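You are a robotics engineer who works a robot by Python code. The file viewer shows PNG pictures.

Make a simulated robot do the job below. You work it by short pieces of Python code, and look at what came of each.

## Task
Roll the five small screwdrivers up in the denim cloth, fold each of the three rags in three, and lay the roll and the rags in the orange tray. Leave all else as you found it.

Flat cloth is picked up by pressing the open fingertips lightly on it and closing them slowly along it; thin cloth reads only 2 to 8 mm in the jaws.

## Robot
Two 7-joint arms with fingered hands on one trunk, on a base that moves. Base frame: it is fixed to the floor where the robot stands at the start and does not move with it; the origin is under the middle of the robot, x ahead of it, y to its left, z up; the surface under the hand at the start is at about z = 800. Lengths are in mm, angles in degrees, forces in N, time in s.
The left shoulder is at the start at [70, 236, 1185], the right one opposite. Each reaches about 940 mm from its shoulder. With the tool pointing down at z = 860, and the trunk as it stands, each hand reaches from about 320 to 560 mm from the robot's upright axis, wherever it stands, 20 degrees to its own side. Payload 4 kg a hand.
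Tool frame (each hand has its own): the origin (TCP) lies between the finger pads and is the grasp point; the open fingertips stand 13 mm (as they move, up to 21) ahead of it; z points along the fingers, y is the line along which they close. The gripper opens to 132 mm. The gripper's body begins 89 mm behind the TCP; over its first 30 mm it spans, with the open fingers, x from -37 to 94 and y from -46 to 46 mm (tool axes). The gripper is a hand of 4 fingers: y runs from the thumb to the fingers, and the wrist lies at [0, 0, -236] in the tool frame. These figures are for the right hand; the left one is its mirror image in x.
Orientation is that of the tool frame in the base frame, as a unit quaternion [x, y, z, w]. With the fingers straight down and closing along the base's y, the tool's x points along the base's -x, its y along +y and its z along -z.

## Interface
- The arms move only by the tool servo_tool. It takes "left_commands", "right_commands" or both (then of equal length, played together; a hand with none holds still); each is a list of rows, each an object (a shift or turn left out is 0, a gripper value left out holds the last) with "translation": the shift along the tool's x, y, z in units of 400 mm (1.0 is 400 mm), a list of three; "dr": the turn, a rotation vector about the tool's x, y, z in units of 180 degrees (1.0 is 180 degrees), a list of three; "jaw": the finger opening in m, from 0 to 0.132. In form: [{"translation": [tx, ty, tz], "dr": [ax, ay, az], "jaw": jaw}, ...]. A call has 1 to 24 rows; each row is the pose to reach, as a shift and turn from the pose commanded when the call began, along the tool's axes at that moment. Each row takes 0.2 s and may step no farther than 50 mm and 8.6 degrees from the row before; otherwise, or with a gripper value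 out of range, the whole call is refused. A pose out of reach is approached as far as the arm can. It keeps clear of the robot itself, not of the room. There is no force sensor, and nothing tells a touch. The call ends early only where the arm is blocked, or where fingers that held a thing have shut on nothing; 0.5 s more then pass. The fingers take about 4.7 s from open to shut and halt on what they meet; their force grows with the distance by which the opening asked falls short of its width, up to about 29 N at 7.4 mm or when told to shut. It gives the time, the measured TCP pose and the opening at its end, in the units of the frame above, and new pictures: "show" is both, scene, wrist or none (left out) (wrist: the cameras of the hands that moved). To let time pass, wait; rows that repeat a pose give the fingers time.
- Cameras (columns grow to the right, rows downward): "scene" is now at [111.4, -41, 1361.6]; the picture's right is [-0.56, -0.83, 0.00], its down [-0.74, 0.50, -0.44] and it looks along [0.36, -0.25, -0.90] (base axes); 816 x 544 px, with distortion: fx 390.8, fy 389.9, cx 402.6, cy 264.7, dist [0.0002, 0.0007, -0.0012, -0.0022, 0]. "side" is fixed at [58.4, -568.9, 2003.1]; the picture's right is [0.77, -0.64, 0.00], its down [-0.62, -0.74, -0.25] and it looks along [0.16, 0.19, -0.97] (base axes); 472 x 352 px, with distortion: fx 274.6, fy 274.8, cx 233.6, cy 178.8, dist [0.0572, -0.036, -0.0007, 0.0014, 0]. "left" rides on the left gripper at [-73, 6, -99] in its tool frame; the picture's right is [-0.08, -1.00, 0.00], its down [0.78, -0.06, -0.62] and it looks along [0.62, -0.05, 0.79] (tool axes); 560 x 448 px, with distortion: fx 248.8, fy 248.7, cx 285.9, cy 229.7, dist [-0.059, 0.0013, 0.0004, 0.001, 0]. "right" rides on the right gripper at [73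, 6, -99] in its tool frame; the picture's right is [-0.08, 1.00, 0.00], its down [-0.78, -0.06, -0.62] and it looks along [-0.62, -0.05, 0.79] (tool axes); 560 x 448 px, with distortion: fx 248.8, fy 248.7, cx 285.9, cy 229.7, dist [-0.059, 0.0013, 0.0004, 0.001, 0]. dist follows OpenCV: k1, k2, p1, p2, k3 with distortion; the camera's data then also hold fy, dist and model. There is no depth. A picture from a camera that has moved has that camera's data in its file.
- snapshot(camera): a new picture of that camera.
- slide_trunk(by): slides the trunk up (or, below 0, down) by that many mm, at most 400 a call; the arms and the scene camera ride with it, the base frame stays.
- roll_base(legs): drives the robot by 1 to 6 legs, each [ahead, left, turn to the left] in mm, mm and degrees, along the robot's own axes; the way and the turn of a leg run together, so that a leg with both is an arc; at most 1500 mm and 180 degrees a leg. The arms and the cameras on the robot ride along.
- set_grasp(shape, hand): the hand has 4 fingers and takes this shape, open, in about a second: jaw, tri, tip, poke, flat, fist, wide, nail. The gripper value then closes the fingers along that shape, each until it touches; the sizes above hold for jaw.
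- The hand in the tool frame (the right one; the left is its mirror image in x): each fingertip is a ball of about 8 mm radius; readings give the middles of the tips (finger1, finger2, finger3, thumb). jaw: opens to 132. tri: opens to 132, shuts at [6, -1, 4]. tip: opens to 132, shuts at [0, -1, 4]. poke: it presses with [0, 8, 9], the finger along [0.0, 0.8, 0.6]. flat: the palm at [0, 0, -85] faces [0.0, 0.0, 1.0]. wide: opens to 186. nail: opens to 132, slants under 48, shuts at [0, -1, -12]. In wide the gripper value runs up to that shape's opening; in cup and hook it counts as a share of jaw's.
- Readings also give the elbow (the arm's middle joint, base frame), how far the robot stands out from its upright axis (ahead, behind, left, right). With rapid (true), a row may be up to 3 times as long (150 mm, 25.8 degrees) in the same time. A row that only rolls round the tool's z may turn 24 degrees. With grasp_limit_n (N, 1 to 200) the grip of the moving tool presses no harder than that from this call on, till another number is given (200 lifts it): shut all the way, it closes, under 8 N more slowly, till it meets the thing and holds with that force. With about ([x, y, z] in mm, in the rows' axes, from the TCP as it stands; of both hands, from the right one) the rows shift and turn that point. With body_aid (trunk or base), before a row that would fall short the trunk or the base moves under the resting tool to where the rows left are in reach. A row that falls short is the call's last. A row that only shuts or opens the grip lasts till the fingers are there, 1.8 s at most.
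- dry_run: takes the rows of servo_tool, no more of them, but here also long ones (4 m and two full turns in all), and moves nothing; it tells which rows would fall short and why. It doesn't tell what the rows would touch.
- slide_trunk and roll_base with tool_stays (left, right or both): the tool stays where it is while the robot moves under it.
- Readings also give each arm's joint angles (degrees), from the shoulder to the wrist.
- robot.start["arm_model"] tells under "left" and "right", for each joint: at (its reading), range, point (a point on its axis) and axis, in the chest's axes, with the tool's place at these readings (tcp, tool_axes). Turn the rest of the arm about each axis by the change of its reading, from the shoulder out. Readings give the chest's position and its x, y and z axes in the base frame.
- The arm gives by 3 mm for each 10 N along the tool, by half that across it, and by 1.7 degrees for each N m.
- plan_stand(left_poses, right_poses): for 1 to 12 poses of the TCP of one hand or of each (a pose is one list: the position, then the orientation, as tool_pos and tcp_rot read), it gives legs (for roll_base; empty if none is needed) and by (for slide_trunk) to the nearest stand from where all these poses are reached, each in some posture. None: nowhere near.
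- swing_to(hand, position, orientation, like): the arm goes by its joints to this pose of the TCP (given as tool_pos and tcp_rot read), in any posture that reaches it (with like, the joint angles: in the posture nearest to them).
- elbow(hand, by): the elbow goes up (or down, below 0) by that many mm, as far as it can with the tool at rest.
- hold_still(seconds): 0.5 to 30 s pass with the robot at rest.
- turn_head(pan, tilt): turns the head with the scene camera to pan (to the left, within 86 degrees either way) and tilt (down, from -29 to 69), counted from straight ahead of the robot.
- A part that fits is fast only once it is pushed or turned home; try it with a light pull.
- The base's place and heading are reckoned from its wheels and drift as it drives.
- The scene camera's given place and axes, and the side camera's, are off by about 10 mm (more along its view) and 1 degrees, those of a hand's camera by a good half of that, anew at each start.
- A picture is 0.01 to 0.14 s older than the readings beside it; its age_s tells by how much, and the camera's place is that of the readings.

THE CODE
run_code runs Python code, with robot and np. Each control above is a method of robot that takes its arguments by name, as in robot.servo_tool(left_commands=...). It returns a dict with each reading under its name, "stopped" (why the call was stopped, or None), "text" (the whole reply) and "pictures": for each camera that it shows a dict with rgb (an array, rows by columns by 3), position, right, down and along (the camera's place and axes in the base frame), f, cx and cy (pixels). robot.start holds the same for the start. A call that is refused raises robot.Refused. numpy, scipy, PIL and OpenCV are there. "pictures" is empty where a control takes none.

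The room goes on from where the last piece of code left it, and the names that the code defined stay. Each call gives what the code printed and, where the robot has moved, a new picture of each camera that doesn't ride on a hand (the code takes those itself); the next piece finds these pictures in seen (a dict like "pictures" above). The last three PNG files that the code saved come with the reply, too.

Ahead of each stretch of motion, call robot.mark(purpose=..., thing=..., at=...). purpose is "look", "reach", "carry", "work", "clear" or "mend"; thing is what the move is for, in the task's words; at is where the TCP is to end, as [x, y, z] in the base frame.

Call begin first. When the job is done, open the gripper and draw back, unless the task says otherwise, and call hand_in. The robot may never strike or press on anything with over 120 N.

Request:
begin()

```text
The code runs in /workdir/runs/start0.
time_s: 0.0
left_tool_pos: [484.1, -25.1, 917.8]
left_tcp_rot: [0.0, 1.0, -0.004, -0.001]
left_opening: 131.9
left_shape: jaw
left_fingertips: [[-22.9, 74.1, 4.2], [0.3, 73.7, 4.6], [21.9, 73.9, 4.3], [0.0, -75.5, 3.5]]
left_joint angles: [108.9, 7.1, -105.3, 96.5, -74.6, 17.2, -90.7]
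left_elbow: [402.0, 247.8, 1291.1]
right_tool_pos: [384.2, -403.1, 913.2]
right_tcp_rot: [0.001, 1.0, 0.003, -0.004]
right_opening: 131.9
right_shape: jaw
right_fingertips: [[22.7, 74.7, 5.6], [-0.2, 74.1, 5.9], [-23.0, 73.9, 5.6], [0.7, -74.7, 4.1]]
right_joint angles: [-19.4, 117.6, 11.1, 127.7, -65.8, 14.5, 48.2]
right_elbow: [154.1, -541.0, 1331.9]
trunk travel left (down, up): [-665.0, 275.0]
robot x, y, heading: [-1.2, -3.2, -0.2]
stands out: [580.0, 290.0, 310.0, 630.0]
chest position: [3.8, -2.0, 1185.1]
chest axes: [[1.0, 0.0, -0.0031], [0.0, 1.0, 0.0017], [0.0031, -0.0017, 1.0]]
head pan, tilt: [-34.2, 63.6]
at 0 s; pictures: scene, side
```

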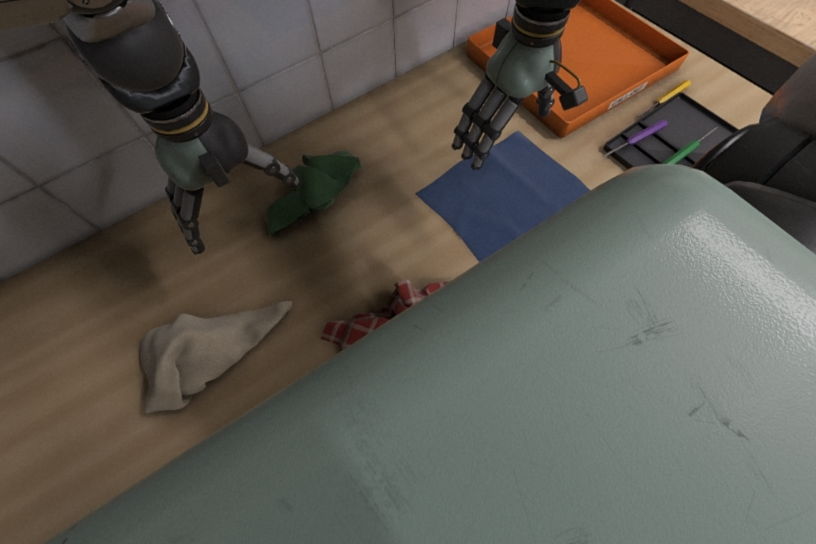

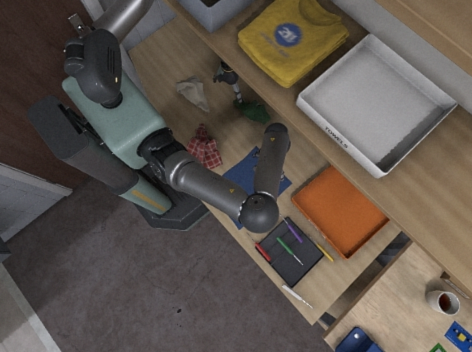

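```python
import cv2, numpy as np, json
from PIL import Image
print(robot.start.keys())
for k,v in robot.start.items():
    if k not in ('pictures','text'): print(k, v)
P={}
for c in ['scene','side','left','right']:
    r=robot.snapshot(camera=c)
    P[c]=r['pictures'][c]
    print(c,{k:v for k,v in P[c].items() if k!='rgb'})
def save(name,img,s=1,crop=None):
    if crop is not None:
        x0,y0,x1,y1=crop; img=img[y0:y1,x0:x1]
    if s!=1: img=cv2.resize(img,None,fx=s,fy=s,interpolation=cv2.INTER_CUBIC)
    Image.fromarray(img).save(name)
save('side.png',P['side']['rgb'],3)
save('left.png',P['left']['rgb'],2)
save('right.png',P['right']['rgb'],2)
```

```text
dict_keys(['stopped', 'text', 'time_s', 'left_tool_pos', 'left_tcp_rot', 'left_opening', 'left_shape', 'left_fingertips', 'left_joint angles', 'left_elbow', 'right_tool_pos', 'right_tcp_rot', 'right_opening', 'right_shape', 'right_fingertips', 'right_joint angles', 'right_elbow', 'trunk travel left (down, up)', 'robot x, y, heading', 'stands out', 'chest position', 'chest axes', 'head pan, tilt', 'pictures', 'arm_model'])
stopped None
time_s 0.0
left_tool_pos [484.1, -25.1, 917.8]
left_tcp_rot [0.0, 1.0, -0.004, -0.001]
left_opening 131.9
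left_shape jaw
left_fingertips [[-22.9, 74.1, 4.2], [0.3, 73.7, 4.6], [21.9, 73.9, 4.3], [0.0, -75.5, 3.5]]
left_joint angles [108.9, 7.1, -105.3, 96.5, -74.6, 17.2, -90.7]
left_elbow [402.0, 247.8, 1291.1]
right_tool_pos [384.2, -403.1, 913.2]
right_tcp_rot [0.001, 1.0, 0.003, -0.004]
right_opening 131.9
right_shape jaw
right_fingertips [[22.7, 74.7, 5.6], [-0.2, 74.1, 5.9], [-23.0, 73.9, 5.6], [0.7, -74.7, 4.1]]
right_joint angles [-19.4, 117.6, 11.1, 127.7, -65.8, 14.5, 48.2]
right_elbow [154.1, -541.0, 1331.9]
trunk travel left (down, up) [-665.0, 275.0]
robot x, y, heading [-1.2, -3.2, -0.2]
stands out [580.0, 290.0, 310.0, 630.0]
chest position [3.8, -2.0, 1185.1]
chest axes [[1.0, 0.0, -0.0031], [0.0, 1.0, 0.0017], [0.0031, -0.0017, 1.0]]
head pan, tilt [-34.2, 63.6]
arm_model {'left': {'at': [108.94, 7.11, -105.33, 96.52, -74.56, 17.18, -90.72], 'range': [[-66.0, 170.0], [-23.0, 147.0], [-147.0, 147.0], [2.0, 144.0], [-84.0, 84.0], [-115.0, 115.0], [-172.0, 172.0]], 'point': [[66.3, 164.2, 0.2], [66.3, 237.5, 0.1], [164.0, 250.4, 33.9], [398.2, 250.6, 106.4], [453.8, -19.4, 47.2], [477.3, -19.8, -27.7], [477.5, -20.4, -82.7]], 'axis': [[0.0, -1.0, 0.0017], [-0.3275, 0.0016, 0.9448], [-0.9376, -0.1242, -0.3248], [0.285, 0.2608, -0.9224], [-0.9542, -0.0147, -0.2989], [-0.0123, 0.9999, -0.0097], [-0.0039, 0.0096, 0.9999]], 'slides': [False, False, False, False, False, False, False], 'tcp': [478.2, -22.1, -264.0], 'tool_axes': [[-1.0, 0.0003, -0.0039], [0.0003, 1.0, -0.0096], [0.0039, -0.0096, -0.9999]]}, 'right': {'at': [-19.44, 117.57, 11.06, 127.66, -65.8, 14.48, 48.2], 'range': [[-66.0, 170.0], [-23.0, 147.0], [-147.0, 147.0], [2.0, 144.0], [-84.0, 84.0], [-115.0, 115.0], [-172.0, 172.0]], 'point': [[66.3, -160.3, 0.8], [66.3, -233.6, 0.9], [82.2, -325.9, 46.6],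 [150.1, -538.4, 148.0], [364.6, -387.5, 44.5], [379.0, -400.4, -31.5], [378.9, -400.3, -86.5]], 'axis': [[0.0, -1.0, 0.0017], [-0.944, 0.0005, 0.3298], [0.1526, -0.8857, 0.4384], [0.1058, 0.4556, 0.8838], [0.7212, -0.6471, 0.2473], [0.6678, 0.7443, 0.0001], [-0.002, 0.0019, -1.0]], 'slides': [False, False, False, False, False, False, False], 'tcp': [378.5, -400.0, -267.9], 'tool_axes': [[-1.0, 0.0017, 0.002], [0.0017, 1.0, 0.0019], [-0.002, 0.0019, -1.0]]}}
scene {'position': array([ 111.4,  -41. , 1361.6]), 'right': array([-5.619e-01, -8.272e-01,  4.000e-04]), 'down': array([-0.7426,  0.5041, -0.4409]), 'along': array([ 0.3646, -0.248 , -0.8975]), 'f': 390.8, 'cx': 402.6, 'cy': 264.7, 'fy': 389.9, 'dist': array([ 0.0002,  0.0007, -0.0012, -0.0022,  0.    ]), 'model': 'radial', 'age_s': 0.044}
side {'position': array([  58.4, -568.9, 2003.1]), 'right': array([ 0.768 , -0.6404,  0.    ]), 'down': array([-0.6207, -0.7443, -0.2465]), 'along': array([ 0.1579,  0.1893, -0.9691]), 'f': 274.6, 'cx': 233.6, 'cy': 178.8, 'fy': 274.8, 'dist': array([ 0.0572, -0.036 , -0.0007,  0.0014,  0.    ]), 'model': 'radial', 'age_s': 0.03}
left {'position': array([ 558. ,  -18.9, 1015.9]), 'right': array([ 0.0763, -0.9971,  0.0057]), 'down': array([-0.7835, -0.0564,  0.6188]), 'along': array([-0.6167, -0.0517, -0.7855]), 'f': 248.8, 'cx': 285.9, 'cy': 229.7, 'fy': 248.7, 'dist': array([-0.059 ,  0.0013,  0.0004,  0.001 ,  0.    ]), 'model': 'radial', 'age_s': 0.042}
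right {'position': array([ 312. , -398.3, 1012.5]), 'right': array([0.08  , 0.9968, 0.0049]), 'down': array([ 0.7897, -0.0663,  0.61  ]), 'along': array([ 0.6083, -0.045 , -0.7924]), 'f': 248.8, 'cx': 285.9, 'cy': 229.7, 'fy': 248.7, 'dist': array([-0.059 ,  0.0013,  0.0004,  0.001 ,  0.    ]), 'model': 'radial', 'age_s': 0.042}
at 0 s; pictures: side.png, left.png, right.png
```

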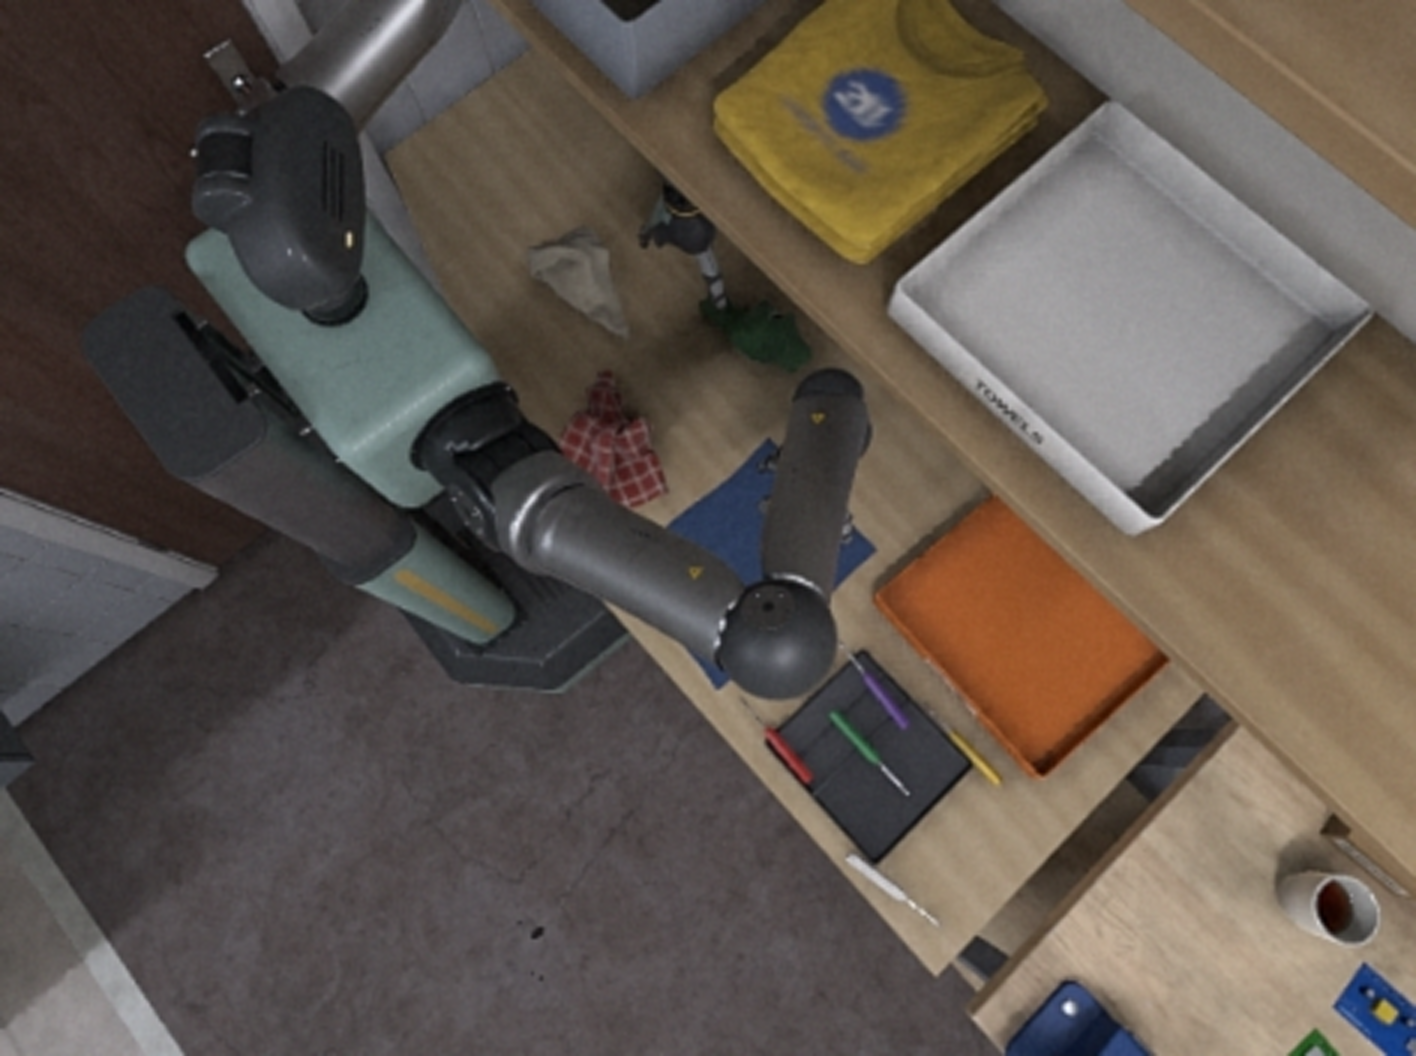

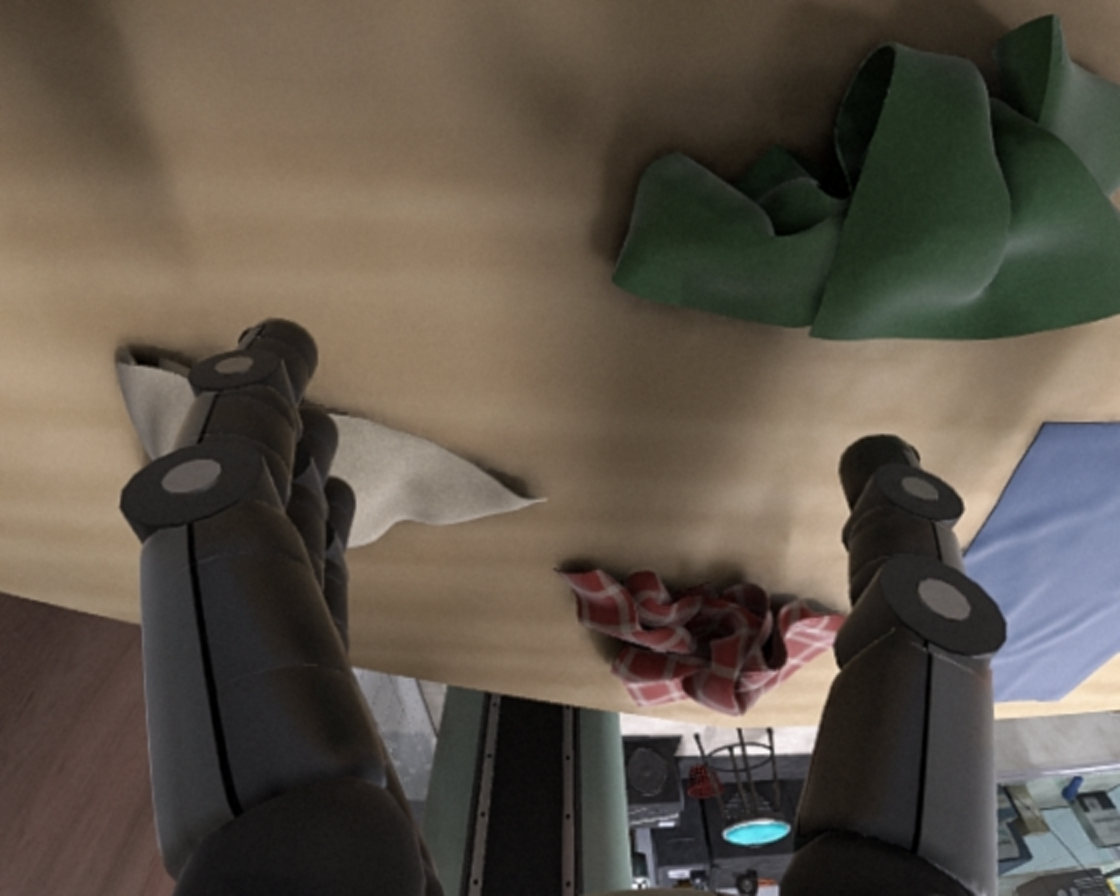

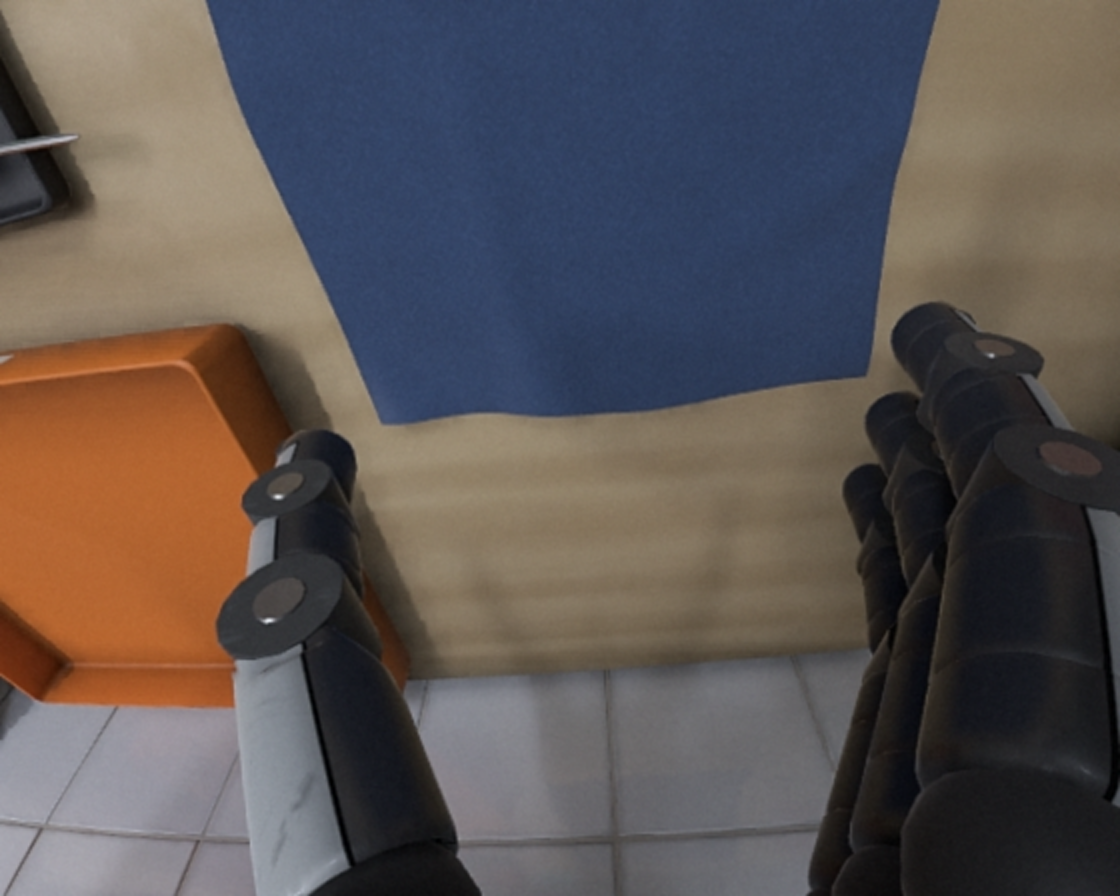

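```python
from scipy.spatial.transform import Rotation as Rot
def Kof(p): return np.array([[p['f'],0,p['cx']],[0,p.get('fy',p['f']),p['cy']],[0,0,1.]])
def Rof(p): return np.array([p['right'],p['down'],p['along']],float)
def proj(p,X):
    X=np.atleast_2d(np.array(X,float))
    C=(X-p['position'])@Rof(p).T
    x=C[:,0]/C[:,2]; y=C[:,1]/C[:,2]
    k1,k2,p1,p2,k3=p['dist']; r2=x*x+y*y
    rad=1+k1*r2+k2*r2**2+k3*r2**3
    xd=x*rad+2*p1*x*y+p2*(r2+2*x*x); yd=y*rad+p1*(r2+2*y*y)+2*p2*x*y
    uv=np.stack([p['f']*xd+p['cx'],p.get('fy',p['f'])*yd+p['cy']],1)
    uv[(C[:,2]<=1)|(r2>3.5)]=-1e4
    return uv
def ray(p,u,v):
    n=cv2.undistortPointsIter(np.array([[[u,v]]],float),Kof(p),np.array(p['dist'],float),None,None,(3,100,1e-9))[0,0]
    d=np.array([n[0],n[1],1.])@Rof(p); return d/np.linalg.norm(d)
def hit(p,u,v,z=800):
    d=ray(p,u,v); o=np.array(p['position'],float); return o+d*(z-o[2])/d[2]
def tri(obs):
    A=np.zeros((3,3));b=np.zeros(3)
    for p,u,v in obs:
        d=ray(p,u,v);M=np.eye(3)-np.outer(d,d);A+=M;b+=M@p['position']
    X=np.linalg.solve(A,b)
    res=[np.linalg.norm(np.cross(ray(p,u,v),X-p['position'])) for p,u,v in obs]
    return X.round(1),np.round(res,1)
def ortho(p,xr,yr,z=800,s=1.0,grid=50,gain=1.0):
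    # picture: up = +x, left = +y
    xs=np.arange(xr[1],xr[0],-1/s); ys=np.arange(yr[1],yr[0],-1/s)
    Y,X=np.meshgrid(ys,xs)
    uv=proj(p,np.stack([X.ravel(),Y.ravel(),np.full(X.size,z)],1)).astype(np.float32)
    im=cv2.remap(p['rgb'],uv[:,0].reshape(X.shape),uv[:,1].reshape(X.shape),cv2.INTER_CUBIC)
    if gain!=1: im=np.clip(im.astype(float)*gain,0,255).astype(np.uint8)
    if grid:
        ov=im.copy()
        for x in range(int(np.ceil(xr[0]/grid))*grid,int(xr[1])+1,grid):
            r=int(round((xr[1]-x)*s)); cv2.line(ov,(0,r),(im.shape[1],r),(255,255,255),1)
        for y in range(int(np.ceil(yr[0]/grid))*grid,int(yr[1])+1,grid):
            c=int(round((yr[1]-y)*s)); cv2.line(ov,(c,0),(c,im.shape[0]),(255,255,255),1)
        im=cv2.addWeighted(im,0.8,ov,0.2,0)
        for x in range(int(np.ceil(xr[0]/grid))*grid,int(xr[1])+1,grid):
            r=int(round((xr[1]-x)*s)); cv2.putText(im,str(x),(2,r-2),0,0.4,(255,255,0),1,cv2.LINE_AA)
        for y in range(int(np.ceil(yr[0]/grid))*grid,int(yr[1])+1,grid):
            c=int(round((yr[1]-y)*s)); cv2.putText(im,str(y),(c+2,12),0,0.4,(0,255,255),1,cv2.LINE_AA)
    return im
save('o_side.png',ortho(P['side'],(0,750),(-1150,550),s=0.9,gain=1.3))
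save('o_scene.png',ortho(P['scene'],(0,750),(-1150,550),s=0.9,gain=1.3))
save('scene.png',P['scene']['rgb'],2)
P0=dict(P)
```

```text
at 0 s; pictures: o_side.png, o_scene.png, scene.png
```

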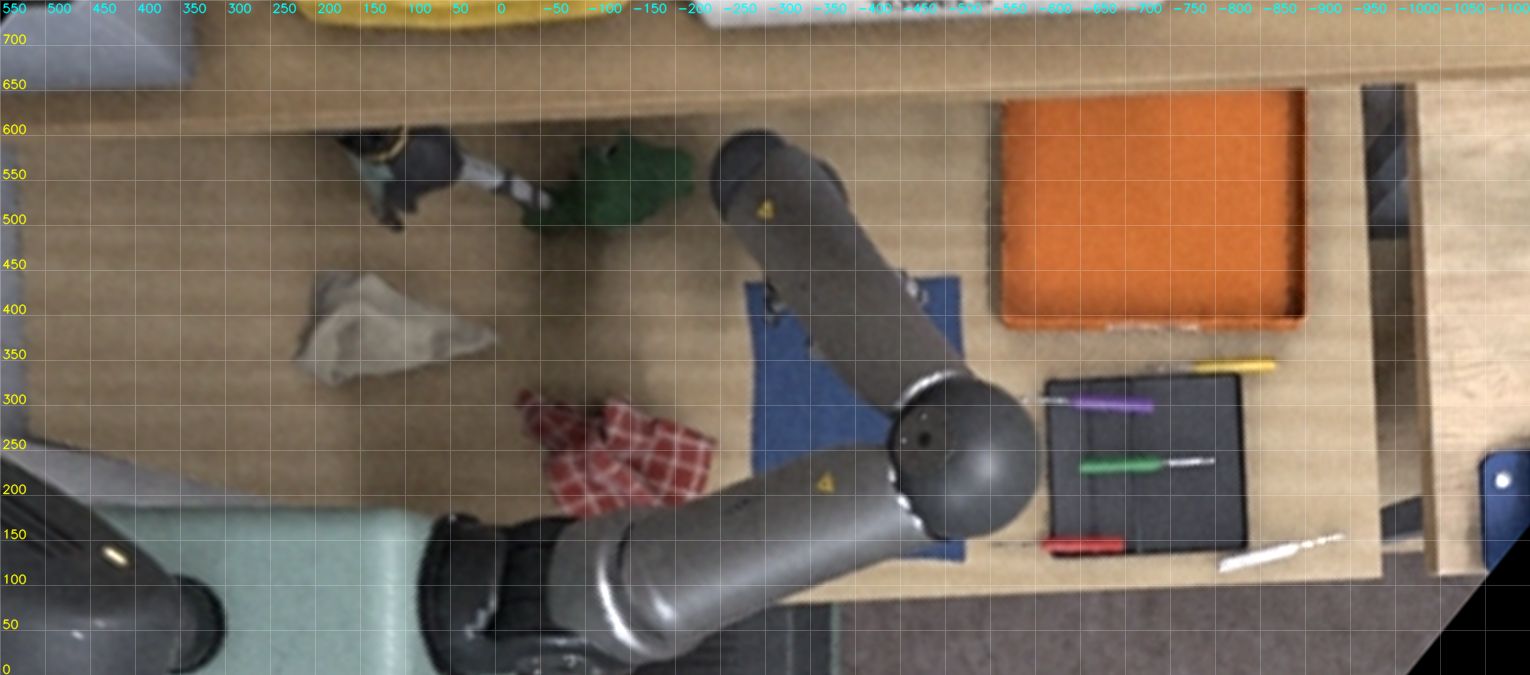

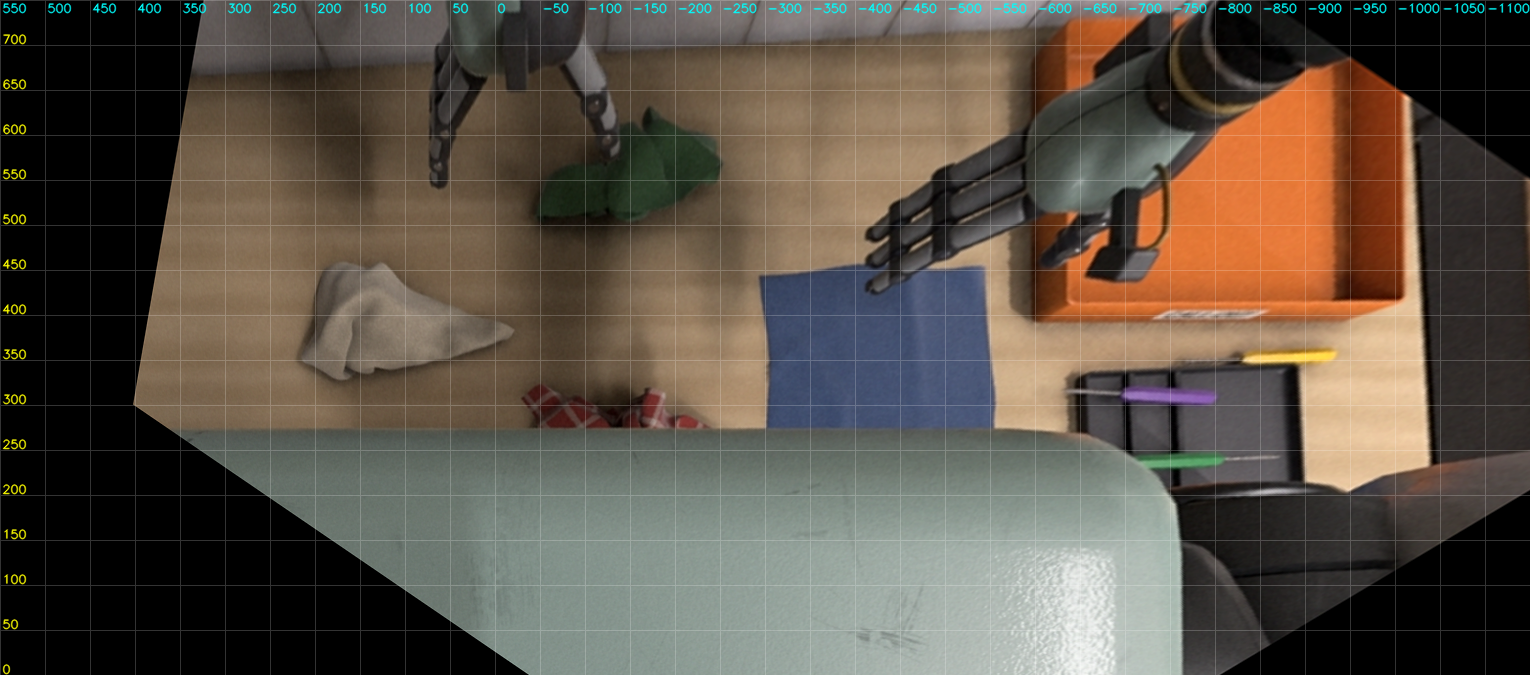

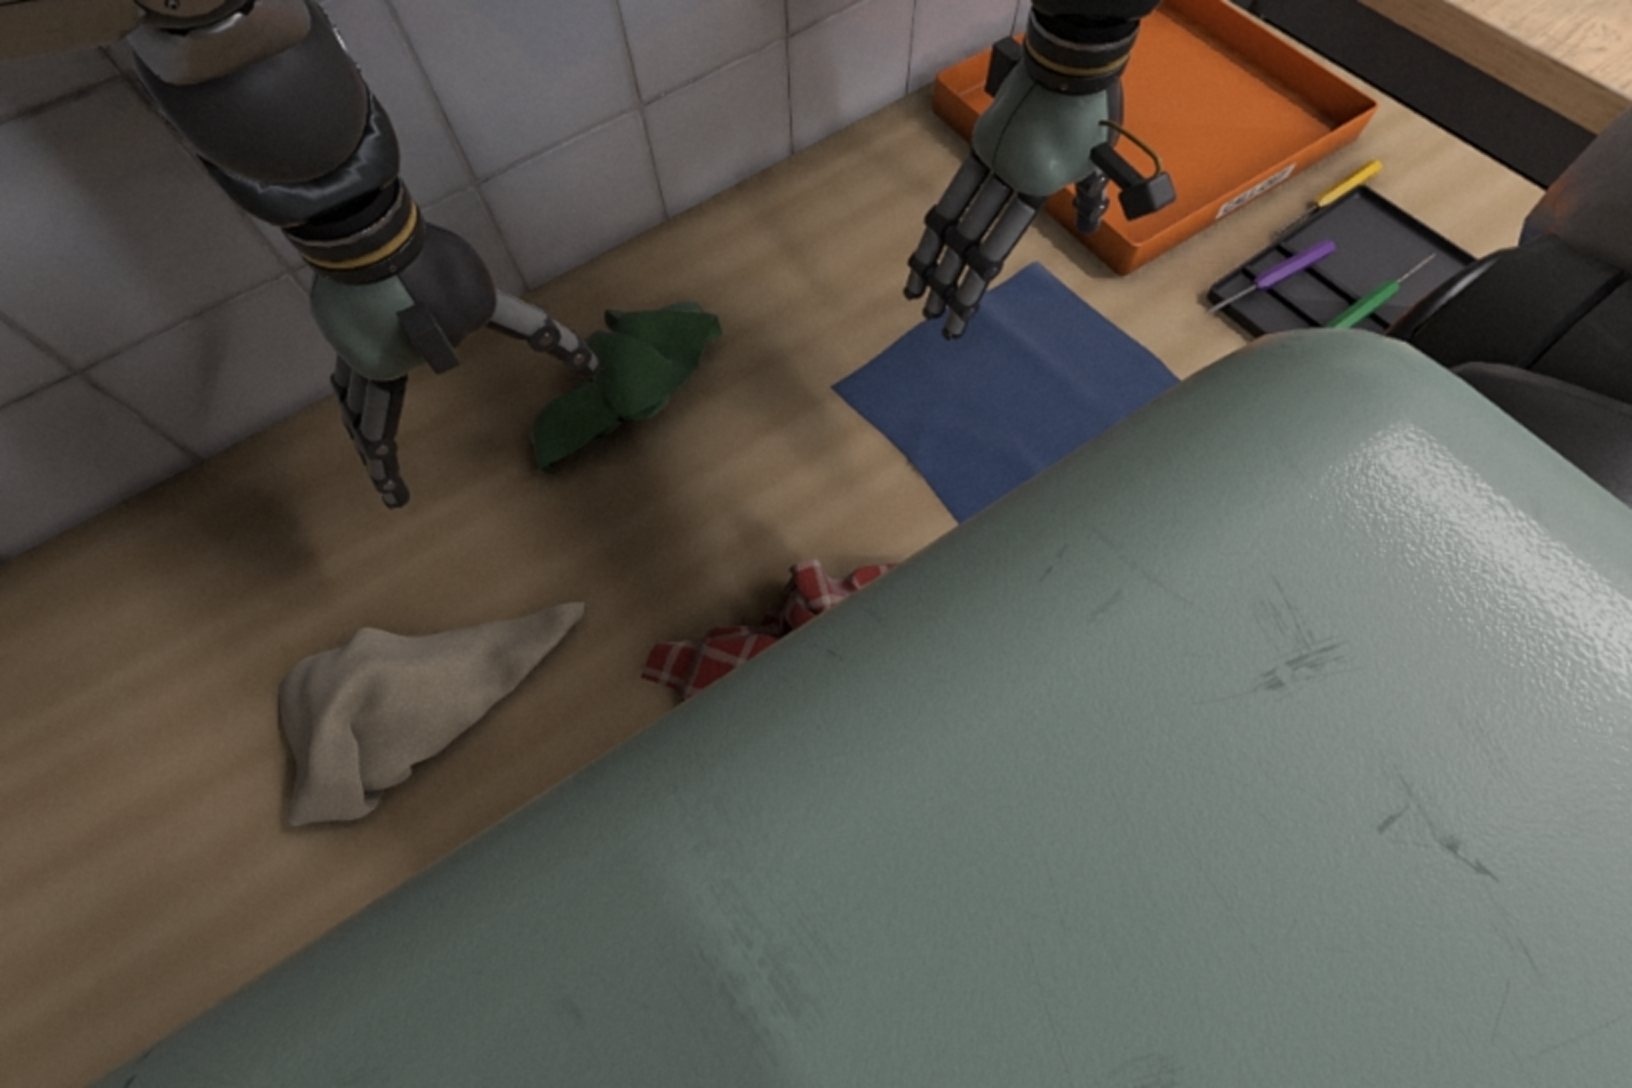

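```python
sd,sc,L,R=P0['side'],P0['scene'],P0['left'],P0['right']
print('denim far-left', tri([(sc,833/2,386/2),(R,867/2,376/2),(L,1043/2,422/2),(sd,769/3,438/3)]))
print('denim far-left L/R', tri([(R,867/2,376/2),(L,1043/2,422/2)]))
print('denim far-right', tri([(sc,1036/2,261/2),(R,383/2,424/2),(sd,876/3,549/3)]))
print('beige tip', tri([(sc,584/2,604/2),(L,546/2,500/2),(sd,626/3,336/3)]))
for nm,p,u,v in [('sc',sc,833/2,386/2),('R',R,867/2,376/2),('L',L,1043/2,422/2),('sd',sd,769/3,438/3)]: print(nm,hit(p,u,v).round(1))
print('wall R',hit(R,420/2,679/2),hit(R,860/2,650/2))
print('wall sc',hit(sc,0,560/2),hit(sc,530/2,290/2),hit(sc,930/2,88/2))
# shelf back edge against the wall
for u,v in [(1000,2),(1200,180),(1410,335)]:
    d=ray(sd,u/3,v/3); o=sd['position']
    for k in range(3):
        X=o+d*((680-0.04*(X[1] if k else 0))-o[0])/d[0]
    print('shelf back',X.round())
for z in (1350,1400,1450,1500):
    print(z,[hit(sd,u/3,v/3,z).round() for u,v in [(490,0),(900,410),(1410,890)]])
save('a.png',ortho(L,(150,650),(-350,300),s=2,gain=1.4))
save('b.png',sd['rgb'],6,(235,200,345,330))
save('c.png',sc['rgb'],5,(560,40,760,190))
```

```text
denim far-left (array([ 432.7, -281.2,  813.3]), array([ 7.6, 10.7,  7.6,  2.7]))
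denim far-left L/R (array([ 435.4, -272.5,  811.3]), array([6.5, 6.5]))
denim far-right (array([ 437.2, -512.2,  818.7]), array([10.3, 14.5,  5.3]))
beige tip (array([371.4, -18.3, 819.5]), array([3.3, 3.3, 6. ]))
sc [ 442.3 -295.6  800. ]
R [ 435.9 -262.7  800. ]
L [ 433.7 -291.4  800. ]
sd [ 436.5 -280.7  800. ]
wall R [ 695.57110594 -555.55790969  800.        ] [ 686.31465057 -196.1013384   800.        ]
wall sc [669.01425419 338.05059418 800.        ] [ 692.32683893 -123.53162759  800.        ] [ 712.82849097 -617.54980053  800.        ]
shelf back [ 689. -236. 1380.]
shelf back [ 699. -478. 1370.]
shelf back [ 707. -686. 1381.]
1350 [array([ 349.,   95., 1350.]), array([ 365., -465., 1350.]), array([ 389., -971., 1350.])]
1400 [array([ 326.,   44., 1400.]), array([ 341., -473., 1400.]), array([ 363., -940., 1400.])]
1450 [array([ 304.,   -6., 1450.]), array([ 318., -481., 1450.]), array([ 338., -909., 1450.])]
1500 [array([ 282.,  -57., 1500.]), array([ 295., -489., 1500.]), array([ 313., -879., 1500.])]
at 0 s; pictures: a.png, b.png, c.png
```

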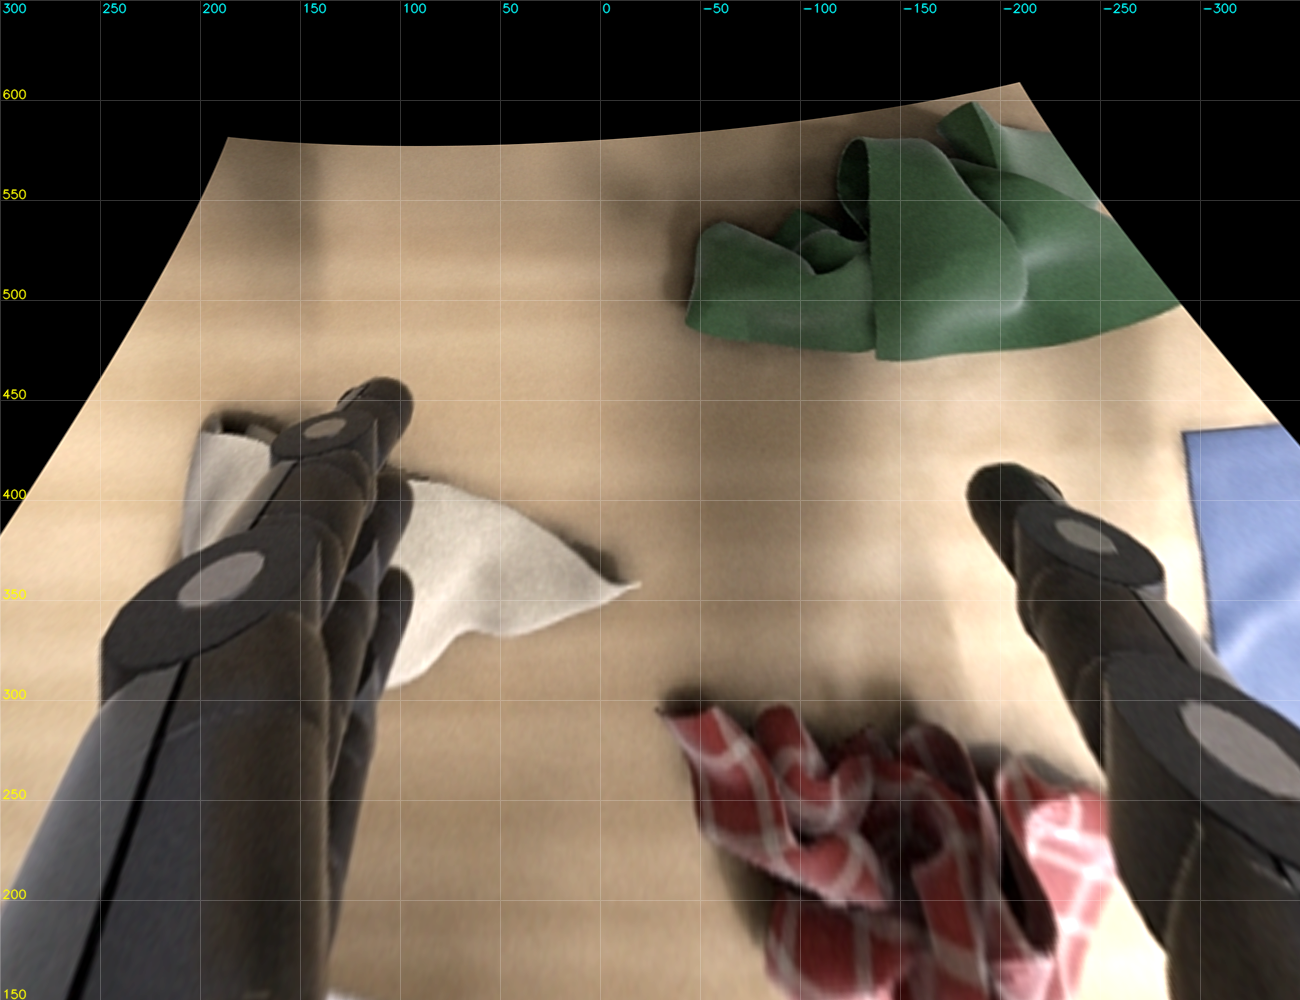

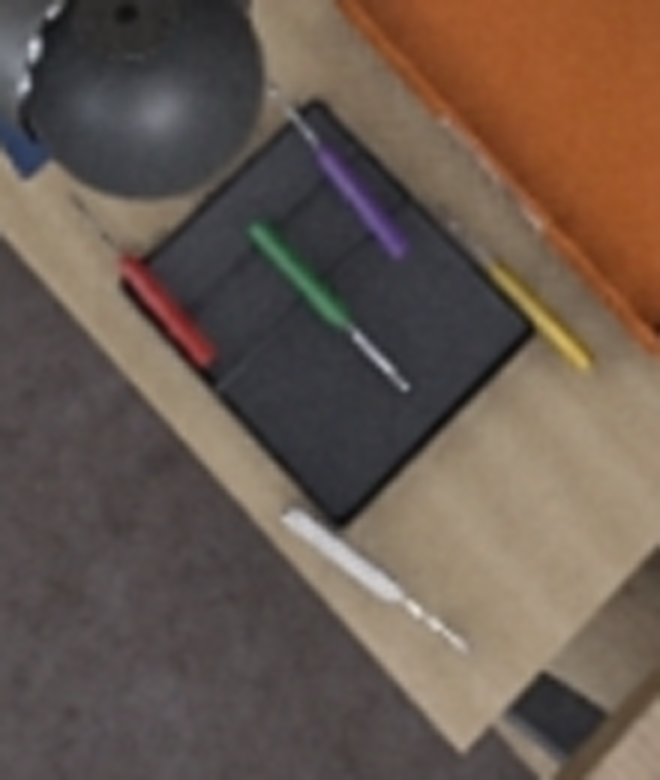

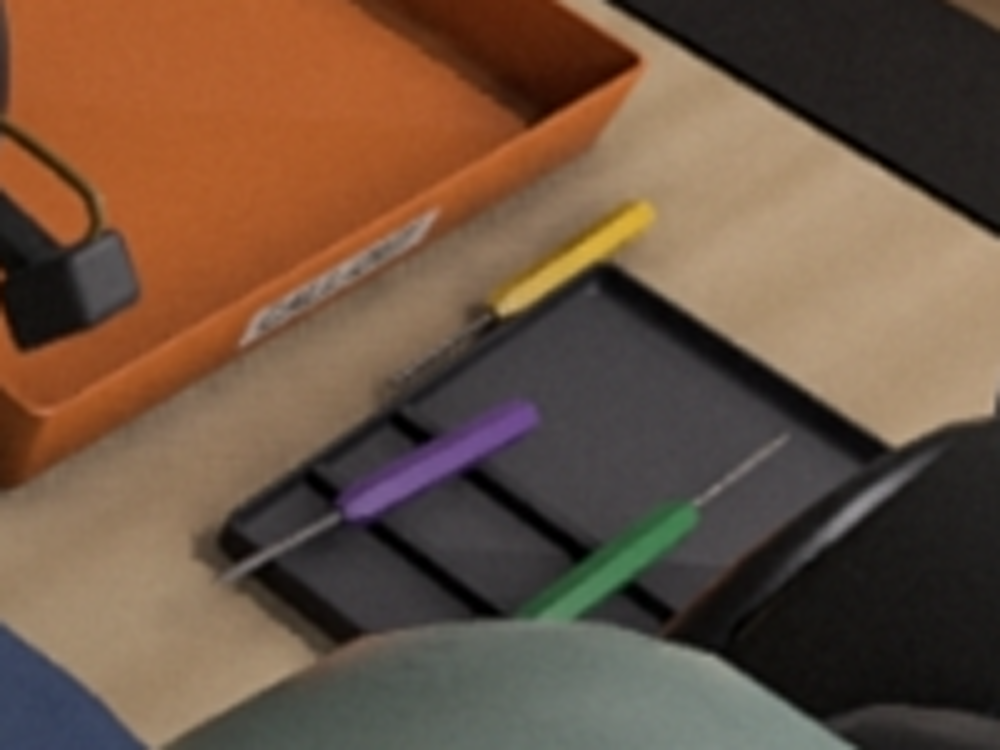

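```python
from scipy.optimize import least_squares
AM=robot.start['arm_model']
S=dict(robot.start)
def fk(hand,q,full=False):
    m=AM[hand]; Rm=np.eye(3); t=np.zeros(3); pts=[]
    for i in range(7):
        a=np.array(m['axis'][i]); a=a/np.linalg.norm(a); p=np.array(m['point'][i])
        pts.append(Rm@p+t)
        Ri=Rot.from_rotvec(a*np.radians(q[i]-m['at'][i])).as_matrix()
        t=Rm@(p-Ri@p)+t; Rm=Rm@Ri
    pos=Rm@np.array(m['tcp'])+t; Rt=Rm@np.array(m['tool_axes']).T
    return (pos,Rt,np.array(pts)) if full else (pos,Rt)
def ik(hand,pos,Rt,chest,q0,head=0,w=0.02):
    lo,hi=np.array(AM[hand]['range']).T
    Rc=Rot.from_euler('z',head,degrees=True).as_matrix()
    p=Rc.T@(np.array(pos,float)-chest); Rr=Rc.T@Rt
    def f(q):
        a,b=fk(hand,q); return np.r_[a-p,np.degrees(Rot.from_matrix(Rr.T@b).as_rotvec())*4,w*(q-q0)]
    r=least_squares(f,np.clip(q0,lo+3.1,hi-3.1),bounds=(lo+3,hi-3),max_nfev=60)
    a,b,pts=fk(hand,r.x,True)
    return r.x,np.linalg.norm(r.fun[:6]),(pts@Rc.T+chest)
R0=np.array([[-1,0,0],[0,1,0],[0,0,-1.]]).T
def ori(yaw=0,tilt=0,tdir=0):
    # yaw about +z from R0; then the fingers lean by tilt toward the heading tdir
    Rz=Rot.from_euler('z',yaw,degrees=True).as_matrix()
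    ax=np.array([np.sin(np.radians(tdir)),-np.cos(np.radians(tdir)),0])
    return Rot.from_rotvec(ax*np.radians(tilt)).as_matrix()@Rz@R0
print(ori(90).round(2).T, ori(90,30).round(2).T)
def quat(Rm): return Rot.from_matrix(Rm).as_quat().round(5).tolist()
def pose(p,Rm): return [float(v) for v in p]+quat(Rm)
for bx in (-150,-200):
  chest=np.array([bx+4,-480,1185.])
  print('base x',bx)
  for hand,lst in (('right',[([345,-840,820],ori(90)),([130,-850,820],ori(90)),([145,-660,835],ori(90)),([350,-450,820],ori(90)),([430,-490,820],ori(90)),([350,-465,830],ori(90,-30)),([300,-465,850],ori(90,65)),([180,-465,830],ori(90,-30)),([150,-465,850],ori(90,65))]),
                   ('left',[([430,-310,820],ori(90)),([350,-335,830],ori(90,-30)),([300,-335,850],ori(90,65)),([180,-335,830],ori(90,-30)),([150,-335,850],ori(90,65))])):
    q=np.array(S[hand+'_joint angles'])
    for p,Rm in lst:
        q,e,pts=ik(hand,p,Rm,chest,q)
        print(hand,p,'err %.1f'%e,q.round(),'elbow',pts[3].round())
rp=[pose([345,-840,820],ori(90)),pose([130,-850,820],ori(90)),pose([145,-660,835],ori(90)),pose([430,-490,820],ori(90)),pose([350,-465,830],ori(90,-30)),pose([300,-465,850],ori(90,65)),pose([170,-465,850],ori(90,60))]
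lp=[pose([430,-310,820],ori(90)),pose([350,-335,830],ori(90,-30)),pose([300,-335,850],ori(90,65)),pose([170,-335,850],ori(90,60))]
print(robot.plan_stand(left_poses=lp,right_poses=rp))
```

```text
[[-0. -1.  0.]
 [-1.  0.  0.]
 [ 0.  0. -1.]] [[-0.   -1.   -0.  ]
 [-0.87  0.   -0.5 ]
 [ 0.5   0.   -0.87]]
base x -150
right [345, -840, 820] err 0.0 [-51. 143.  15. 107. -36.  16. -32.] elbow [ 158. -917. 1340.]
right [130, -850, 820] err 4.8 [-37.  90.  23. 141. -81. -10. -40.] elbow [  -48. -1061.  1181.]
right [145, -660, 835] err 26.0 [-63. 144.  47. 141. -55.  -1.   5.] elbow [ 192. -899. 1302.]
right [350, -450, 820] err 150.6 [-63. 144.  51. 123. -36.   3.  -7.] elbow [ 192. -898. 1303.]
right [430, -490, 820] err 148.4 [-63. 144.  48. 114. -36.   6. -14.] elbow [ 192. -899. 1302.]
right [350, -465, 830] err 173.5 [-63. 144.  50. 114. -38.  27.  -2.] elbow [ 192. -898. 1303.]
right [300, -465, 850] err 155.1 [-63. 144.  35. 141.  -7. -54. -39.] elbow [ 191. -903. 1297.]
right [180, -465, 830] err 133.0 [-63. 144.  51. 131. -37.  23.   9.] elbow [ 192. -898. 1303.]
right [150, -465, 850] err 226.1 [-63. 144.  32. 141.  -6. -40. -38.] elbow [ 191. -904. 1296.]
left [430, -310, 820] err 0.0 [  95.   27. -108.   84.  -75.    6.  -33.] elbow [ 242. -109. 1202.]
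left [350, -335, 830] err 0.0 [  99.   10. -128.   66.  -81.   47.  -43.] elbow [ 265. -208. 1222.]
left [300, -335, 850] err 0.0 [  77.   38. -123.  139.  -40. -103.  -25.] elbow [ 199.  -48. 1105.]
left [180, -335, 830] err 0.0 [  92.   33. -107.  113.  -81.   25.  -12.] elbow [ 229.  -81. 1187.]
left [150, -335, 850] err 142.1 [ 109.  -20. -140.  141.  -81.  -39.   78.] elbow [ 230. -380. 1266.]
base x -200
right [345, -840, 820] err 0.0 [-58. 144.  22.  96. -41.  21. -36.] elbow [ 129. -908. 1316.]
right [130, -850, 820] err 0.0 [-33. 129.  -3. 136. -39.  -2. -34.] elbow [  14. -983. 1354.]
right [145, -660, 835] err 1.1 [-63. 144.  48. 139. -57.  -3.   4.] elbow [ 142. -899. 1302.]
right [350, -450, 820] err 163.3 [-63. 144.  50. 118. -35.   4. -10.] elbow [ 142. -898. 1303.]
right [430, -490, 820] err 166.6 [-63. 144.  48. 110. -34.   7. -17.] elbow [ 142. -899. 1302.]
right [350, -465, 830] err 191.2 [-63. 144.  50. 110. -37.  28.  -5.] elbow [ 142. -898. 1303.]
right [300, -465, 850] err 148.8 [-63. 144.  36. 140.  -7. -57. -40.] elbow [ 141. -903. 1297.]
right [180, -465, 830] err 141.3 [-63. 144.  51. 126. -38.  25.   5.] elbow [ 142. -898. 1303.]
right [150, -465, 850] err 197.0 [-63. 144.  34. 141.  -7. -45. -38.] elbow [ 141. -904. 1296.]
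left [430, -310, 820] err 0.0 [  94.   21. -108.   68.  -76.   10.  -42.] elbow [ 206. -147. 1197.]
left [350, -335, 830] err 4.0 [  97.   -2. -144.   46.  -81.   63.  -55.] elbow [ 217. -275. 1205.]
left [300, -335, 850] err 0.0 [  87.   35. -128.  134.  -37.  -94.  -23.] elbow [ 166.  -62. 1149.]
left [180, -335, 830] err 0.0 [  95.   28. -111.  101.  -81.   29.  -20.] elbow [ 190. -105. 1202.]
left [150, -335, 850] err 49.4 [  82.   23. -144.  141.  -19. -112.  -24.] elbow [ 190. -122. 1113.]
{'stopped': None, 'text': 'legs: [[-150.0, -375.0, 0.0]]\nby: 100.0', 'legs': [[-150.0, -375.0, 0.0]], 'by': 100.0, 'pictures': {}}
at 0 s; pictures: scene, side
```

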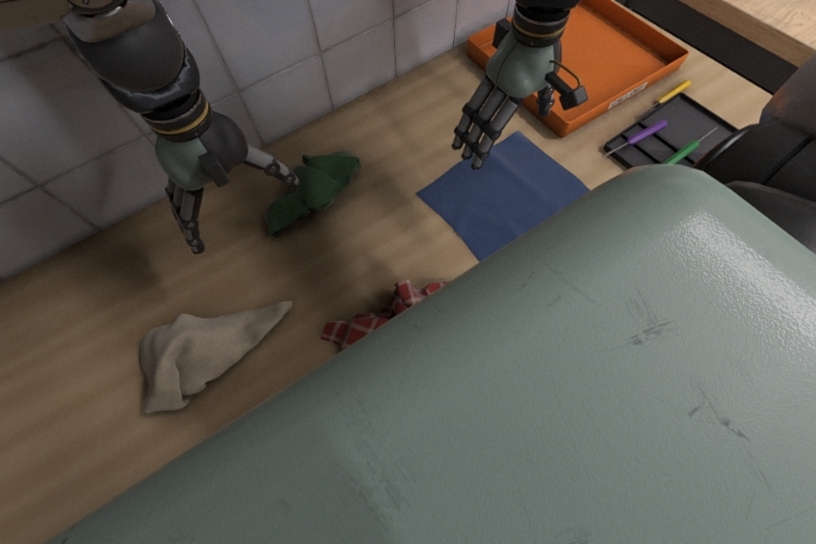

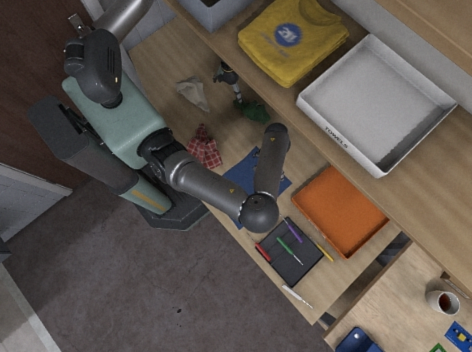

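```python
import time
def fk_fast_setup():
    D={}
    for h in AM:
        m=AM[h]; a=np.array(m['axis']); a=a/np.linalg.norm(a,axis=1)[:,None]
        K=np.array([[[0,-v[2],v[1]],[v[2],0,-v[0]],[-v[1],v[0],0]] for v in a])
        D[h]=(a,np.array(m['point']),K,K@K,np.array(m['at']),np.array(m['tcp']),np.array(m['tool_axes']).T,np.array(m['range']))
    return D
FD=fk_fast_setup()
def fkb(hand,Q):
    a,p,K,K2,at,tcp,Rt,rg=FD[hand]; N=len(Q)
    Rm=np.tile(np.eye(3),(N,1,1)); t=np.zeros((N,3)); PT=np.zeros((N,7,3)); AX=np.zeros((N,7,3))
    th=np.radians(Q-at)
    for i in range(7):
        PT[:,i]=Rm@p[i]+t; AX[:,i]=Rm@a[i]
        Ri=np.eye(3)+np.sin(th[:,i])[:,None,None]*K[i]+(1-np.cos(th[:,i]))[:,None,None]*K2[i]
        t=np.einsum('nij,nj->ni',Rm,p[i]-Ri@p[i])+t; Rm=Rm@Ri
    return Rm@tcp+t,Rm@Rt,PT,AX
def ikall(hand,pos,Rt,chest,head=0,N=150,marg=4,seed=0):
    rg=FD[hand][7]; lo=rg[:,0]+marg; hi=rg[:,1]-marg
    Rc=Rot.from_euler('z',head,degrees=True).as_matrix()
    p=Rc.T@(np.array(pos,float)-chest); Rr=Rc.T@Rt
    Q=np.random.default_rng(seed).uniform(lo,hi,(N,7))
    for it in range(70):
        X,Rm,PT,AX=fkb(hand,Q)
        e=np.c_[p-X,Rot.from_matrix(Rr@Rm.transpose(0,2,1)).as_rotvec()*250]
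        J=np.concatenate([np.cross(AX,X[:,None]-PT),AX*250],2).transpose(0,2,1)
        g=np.einsum('nij,ni->nj',J,e)
        blk=((Q<=lo+1e-6)&(g<0))|((Q>=hi-1e-6)&(g>0)); J=J*(~blk)[:,None,:]
        dq=np.einsum('nji,nj->ni',J,np.linalg.solve(J@J.transpose(0,2,1)+np.eye(6)*(400 if it<40 else 20),e[...,None])[...,0])
        Q=np.clip(Q+np.clip(np.degrees(dq),-20,20),lo,hi)
    X,Rm,PT,AX=fkb(hand,Q)
    err=np.linalg.norm(np.c_[p-X,Rot.from_matrix(Rr@Rm.transpose(0,2,1)).as_rotvec()*250],axis=1)
    ok=err<2
    return Q[ok],(PT[ok]@Rc.T+chest),err.min()
def show_ik(hand,p,Rm,chest,head=0):
    Q,PT,e=ikall(hand,p,Rm,np.array(chest,float),head)
    if not len(Q): print(hand,p,'NONE',round(e)); return
    rg=FD[hand][7]; mg=np.minimum(Q-rg[:,0],rg[:,1]-Q).min(1); i=mg.argmax()
    print(hand,p,len(Q),'margin %.0f'%mg[i],Q[i].round(),'elb',PT[i,3].round(),'elb z %.0f..%.0f'%(PT[:,3,2].min(),PT[:,3,2].max()))
for chest in ([-170,-430,1185],[-170,-430,1285]):
  print(chest)
  for hand,lst in (('right',[([345,-840,820],ori(90)),([130,-850,820],ori(90)),([145,-660,835],ori(90)),([350,-450,820],ori(90)),([430,-490,820],ori(90)),([350,-465,830],ori(90,-30)),([300,-465,850],ori(90,65)),([180,-465,830],ori(90,-30)),([170,-465,850],ori(90,60))]),
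                   ('left',[([430,-310,820],ori(90)),([350,-335,830],ori(90,-30)),([300,-335,850],ori(90,65)),([180,-335,830],ori(90,-30)),([170,-335,850],ori(90,60))])):
    for p,Rm in lst: show_ik(hand,p,Rm,chest)
```

```text
[-170, -430, 1185]
right [345, -840, 820] 77 margin 13 [ 112.   56. -134.   95.  -64.   10.  -53.] elb [ 103. -937. 1248.] elb z 1183..1336
right [130, -850, 820] 68 margin 10 [ 14.  98. -31. 134. -73.  -6. -50.] elb [  -85. -1010.  1221.] elb z 1186..1405
right [145, -660, 835] NONE 15
right [350, -450, 820] 30 margin 22 [ 107.    6. -125.   91.  -57.   16.   -5.] elb [ 234. -675. 1270.] elb z 1183..1327
right [430, -490, 820] 27 margin 20 [ 104.    6. -127.   74.  -59.   23.  -20.] elb [ 239. -674. 1251.] elb z 1181..1290
right [350, -465, 830] 24 margin 5 [  97.  -12. -142.   45.  -78.   66.  -43.] elb [ 232. -570. 1202.] elb z 1198..1216
right [300, -465, 850] 58 margin 18 [-14.  -0. -53. 126.  66. -31. 146.] elb [-166. -636.  844.] elb z 837..1158
right [180, -465, 830] 28 margin 23 [ 103.   12. -120.  102.  -61.   37.   -1.] elb [ 237. -706. 1247.] elb z 1181..1327
right [170, -465, 850] 28 margin 6 [-28.   4. -69. 138.  77. -17. 137.] elb [-257. -658.  873.] elb z 867..1015
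left [430, -310, 820] 31 margin 18 [ 105.   13. -129.   79.  -57.   21.  -23.] elb [ 233. -138. 1259.] elb z 1181..1293
left [350, -335, 830] 24 margin 8 [  99.   -3. -138.   55.  -76.   60.  -43.] elb [ 241. -231. 1219.] elb z 1212..1235
left [300, -335, 850] 53 margin 12 [-11.  12. -53. 132.  68. -37. 153.] elb [-148. -145.  842.] elb z 842..1171
left [180, -335, 830] 27 margin 22 [ 106.   18. -125.  107.  -60.   36.   -5.] elb [ 226. -108. 1261.] elb z 1189..1323
left [170, -335, 850] NONE 20
[-170, -430, 1285]
right [345, -840, 820] 82 margin 23 [  90.   55. -119.   86.  -61.    2.  -59.] elb [ 116. -934. 1270.] elb z 965..1342
right [130, -850, 820] 78 margin 21 [ 58.  88. -91. 123. -63. -18. -59.] elb [  -65. -1009.  1262.] elb z 1185..1415
right [145, -660, 835] 26 margin 11 [  79.   54. -110.  133.  -72.  -24.  -14.] elb [ 117. -928. 1234.] elb z 1200..1328
right [350, -450, 820] 47 margin 23 [  93.    5. -124.   82.  -56.    7.  -11.] elb [ 245. -667. 1285.] elb z 972..1338
right [430, -490, 820] 76 margin 21 [  90.    4. -126.   63.  -57.   15.  -26.] elb [ 245. -662. 1269.] elb z 1004..1307
right [350, -465, 830] NONE 4
right [300, -465, 850] 57 margin 15 [  72.   14. -131.  114.  -20. -100.  -30.] elb [ 216. -722. 1159.] elb z 944..1188
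right [180, -465, 830] 29 margin 23 [  90.    8. -124.   92.  -59.   29.   -7.] elb [ 244. -687. 1271.] elb z 1202..1333
right [170, -465, 850] 27 margin 18 [-47.  -4. -43. 124.  40. -10. 154.] elb [-338. -618. 1032.] elb z 955..1090
left [430, -310, 820] 79 margin 21 [  91.   12. -126.   69.  -57.   13.  -29.] elb [ 242. -147. 1274.] elb z 994..1313
left [350, -335, 830] 26 margin 4 [  83.   -9. -143.   34.  -78.   59.  -51.] elb [ 231. -268. 1221.] elb z 1221..1221
left [300, -335, 850] 56 margin 14 [  70.   21. -127.  118.  -49. -101.   -8.] elb [ 203.  -91. 1153.] elb z 957..1201
left [180, -335, 830] 25 margin 22 [  91.   16. -125.   97.  -62.   26.  -12.] elb [ 237. -120. 1272.] elb z 1209..1331
left [170, -335, 850] 30 margin 13 [-49.   2. -35. 130.  35. -14. 159.] elb [-349. -200. 1037.] elb z 975..1097
at 0 s; pictures: none, as the robot has not moved
```

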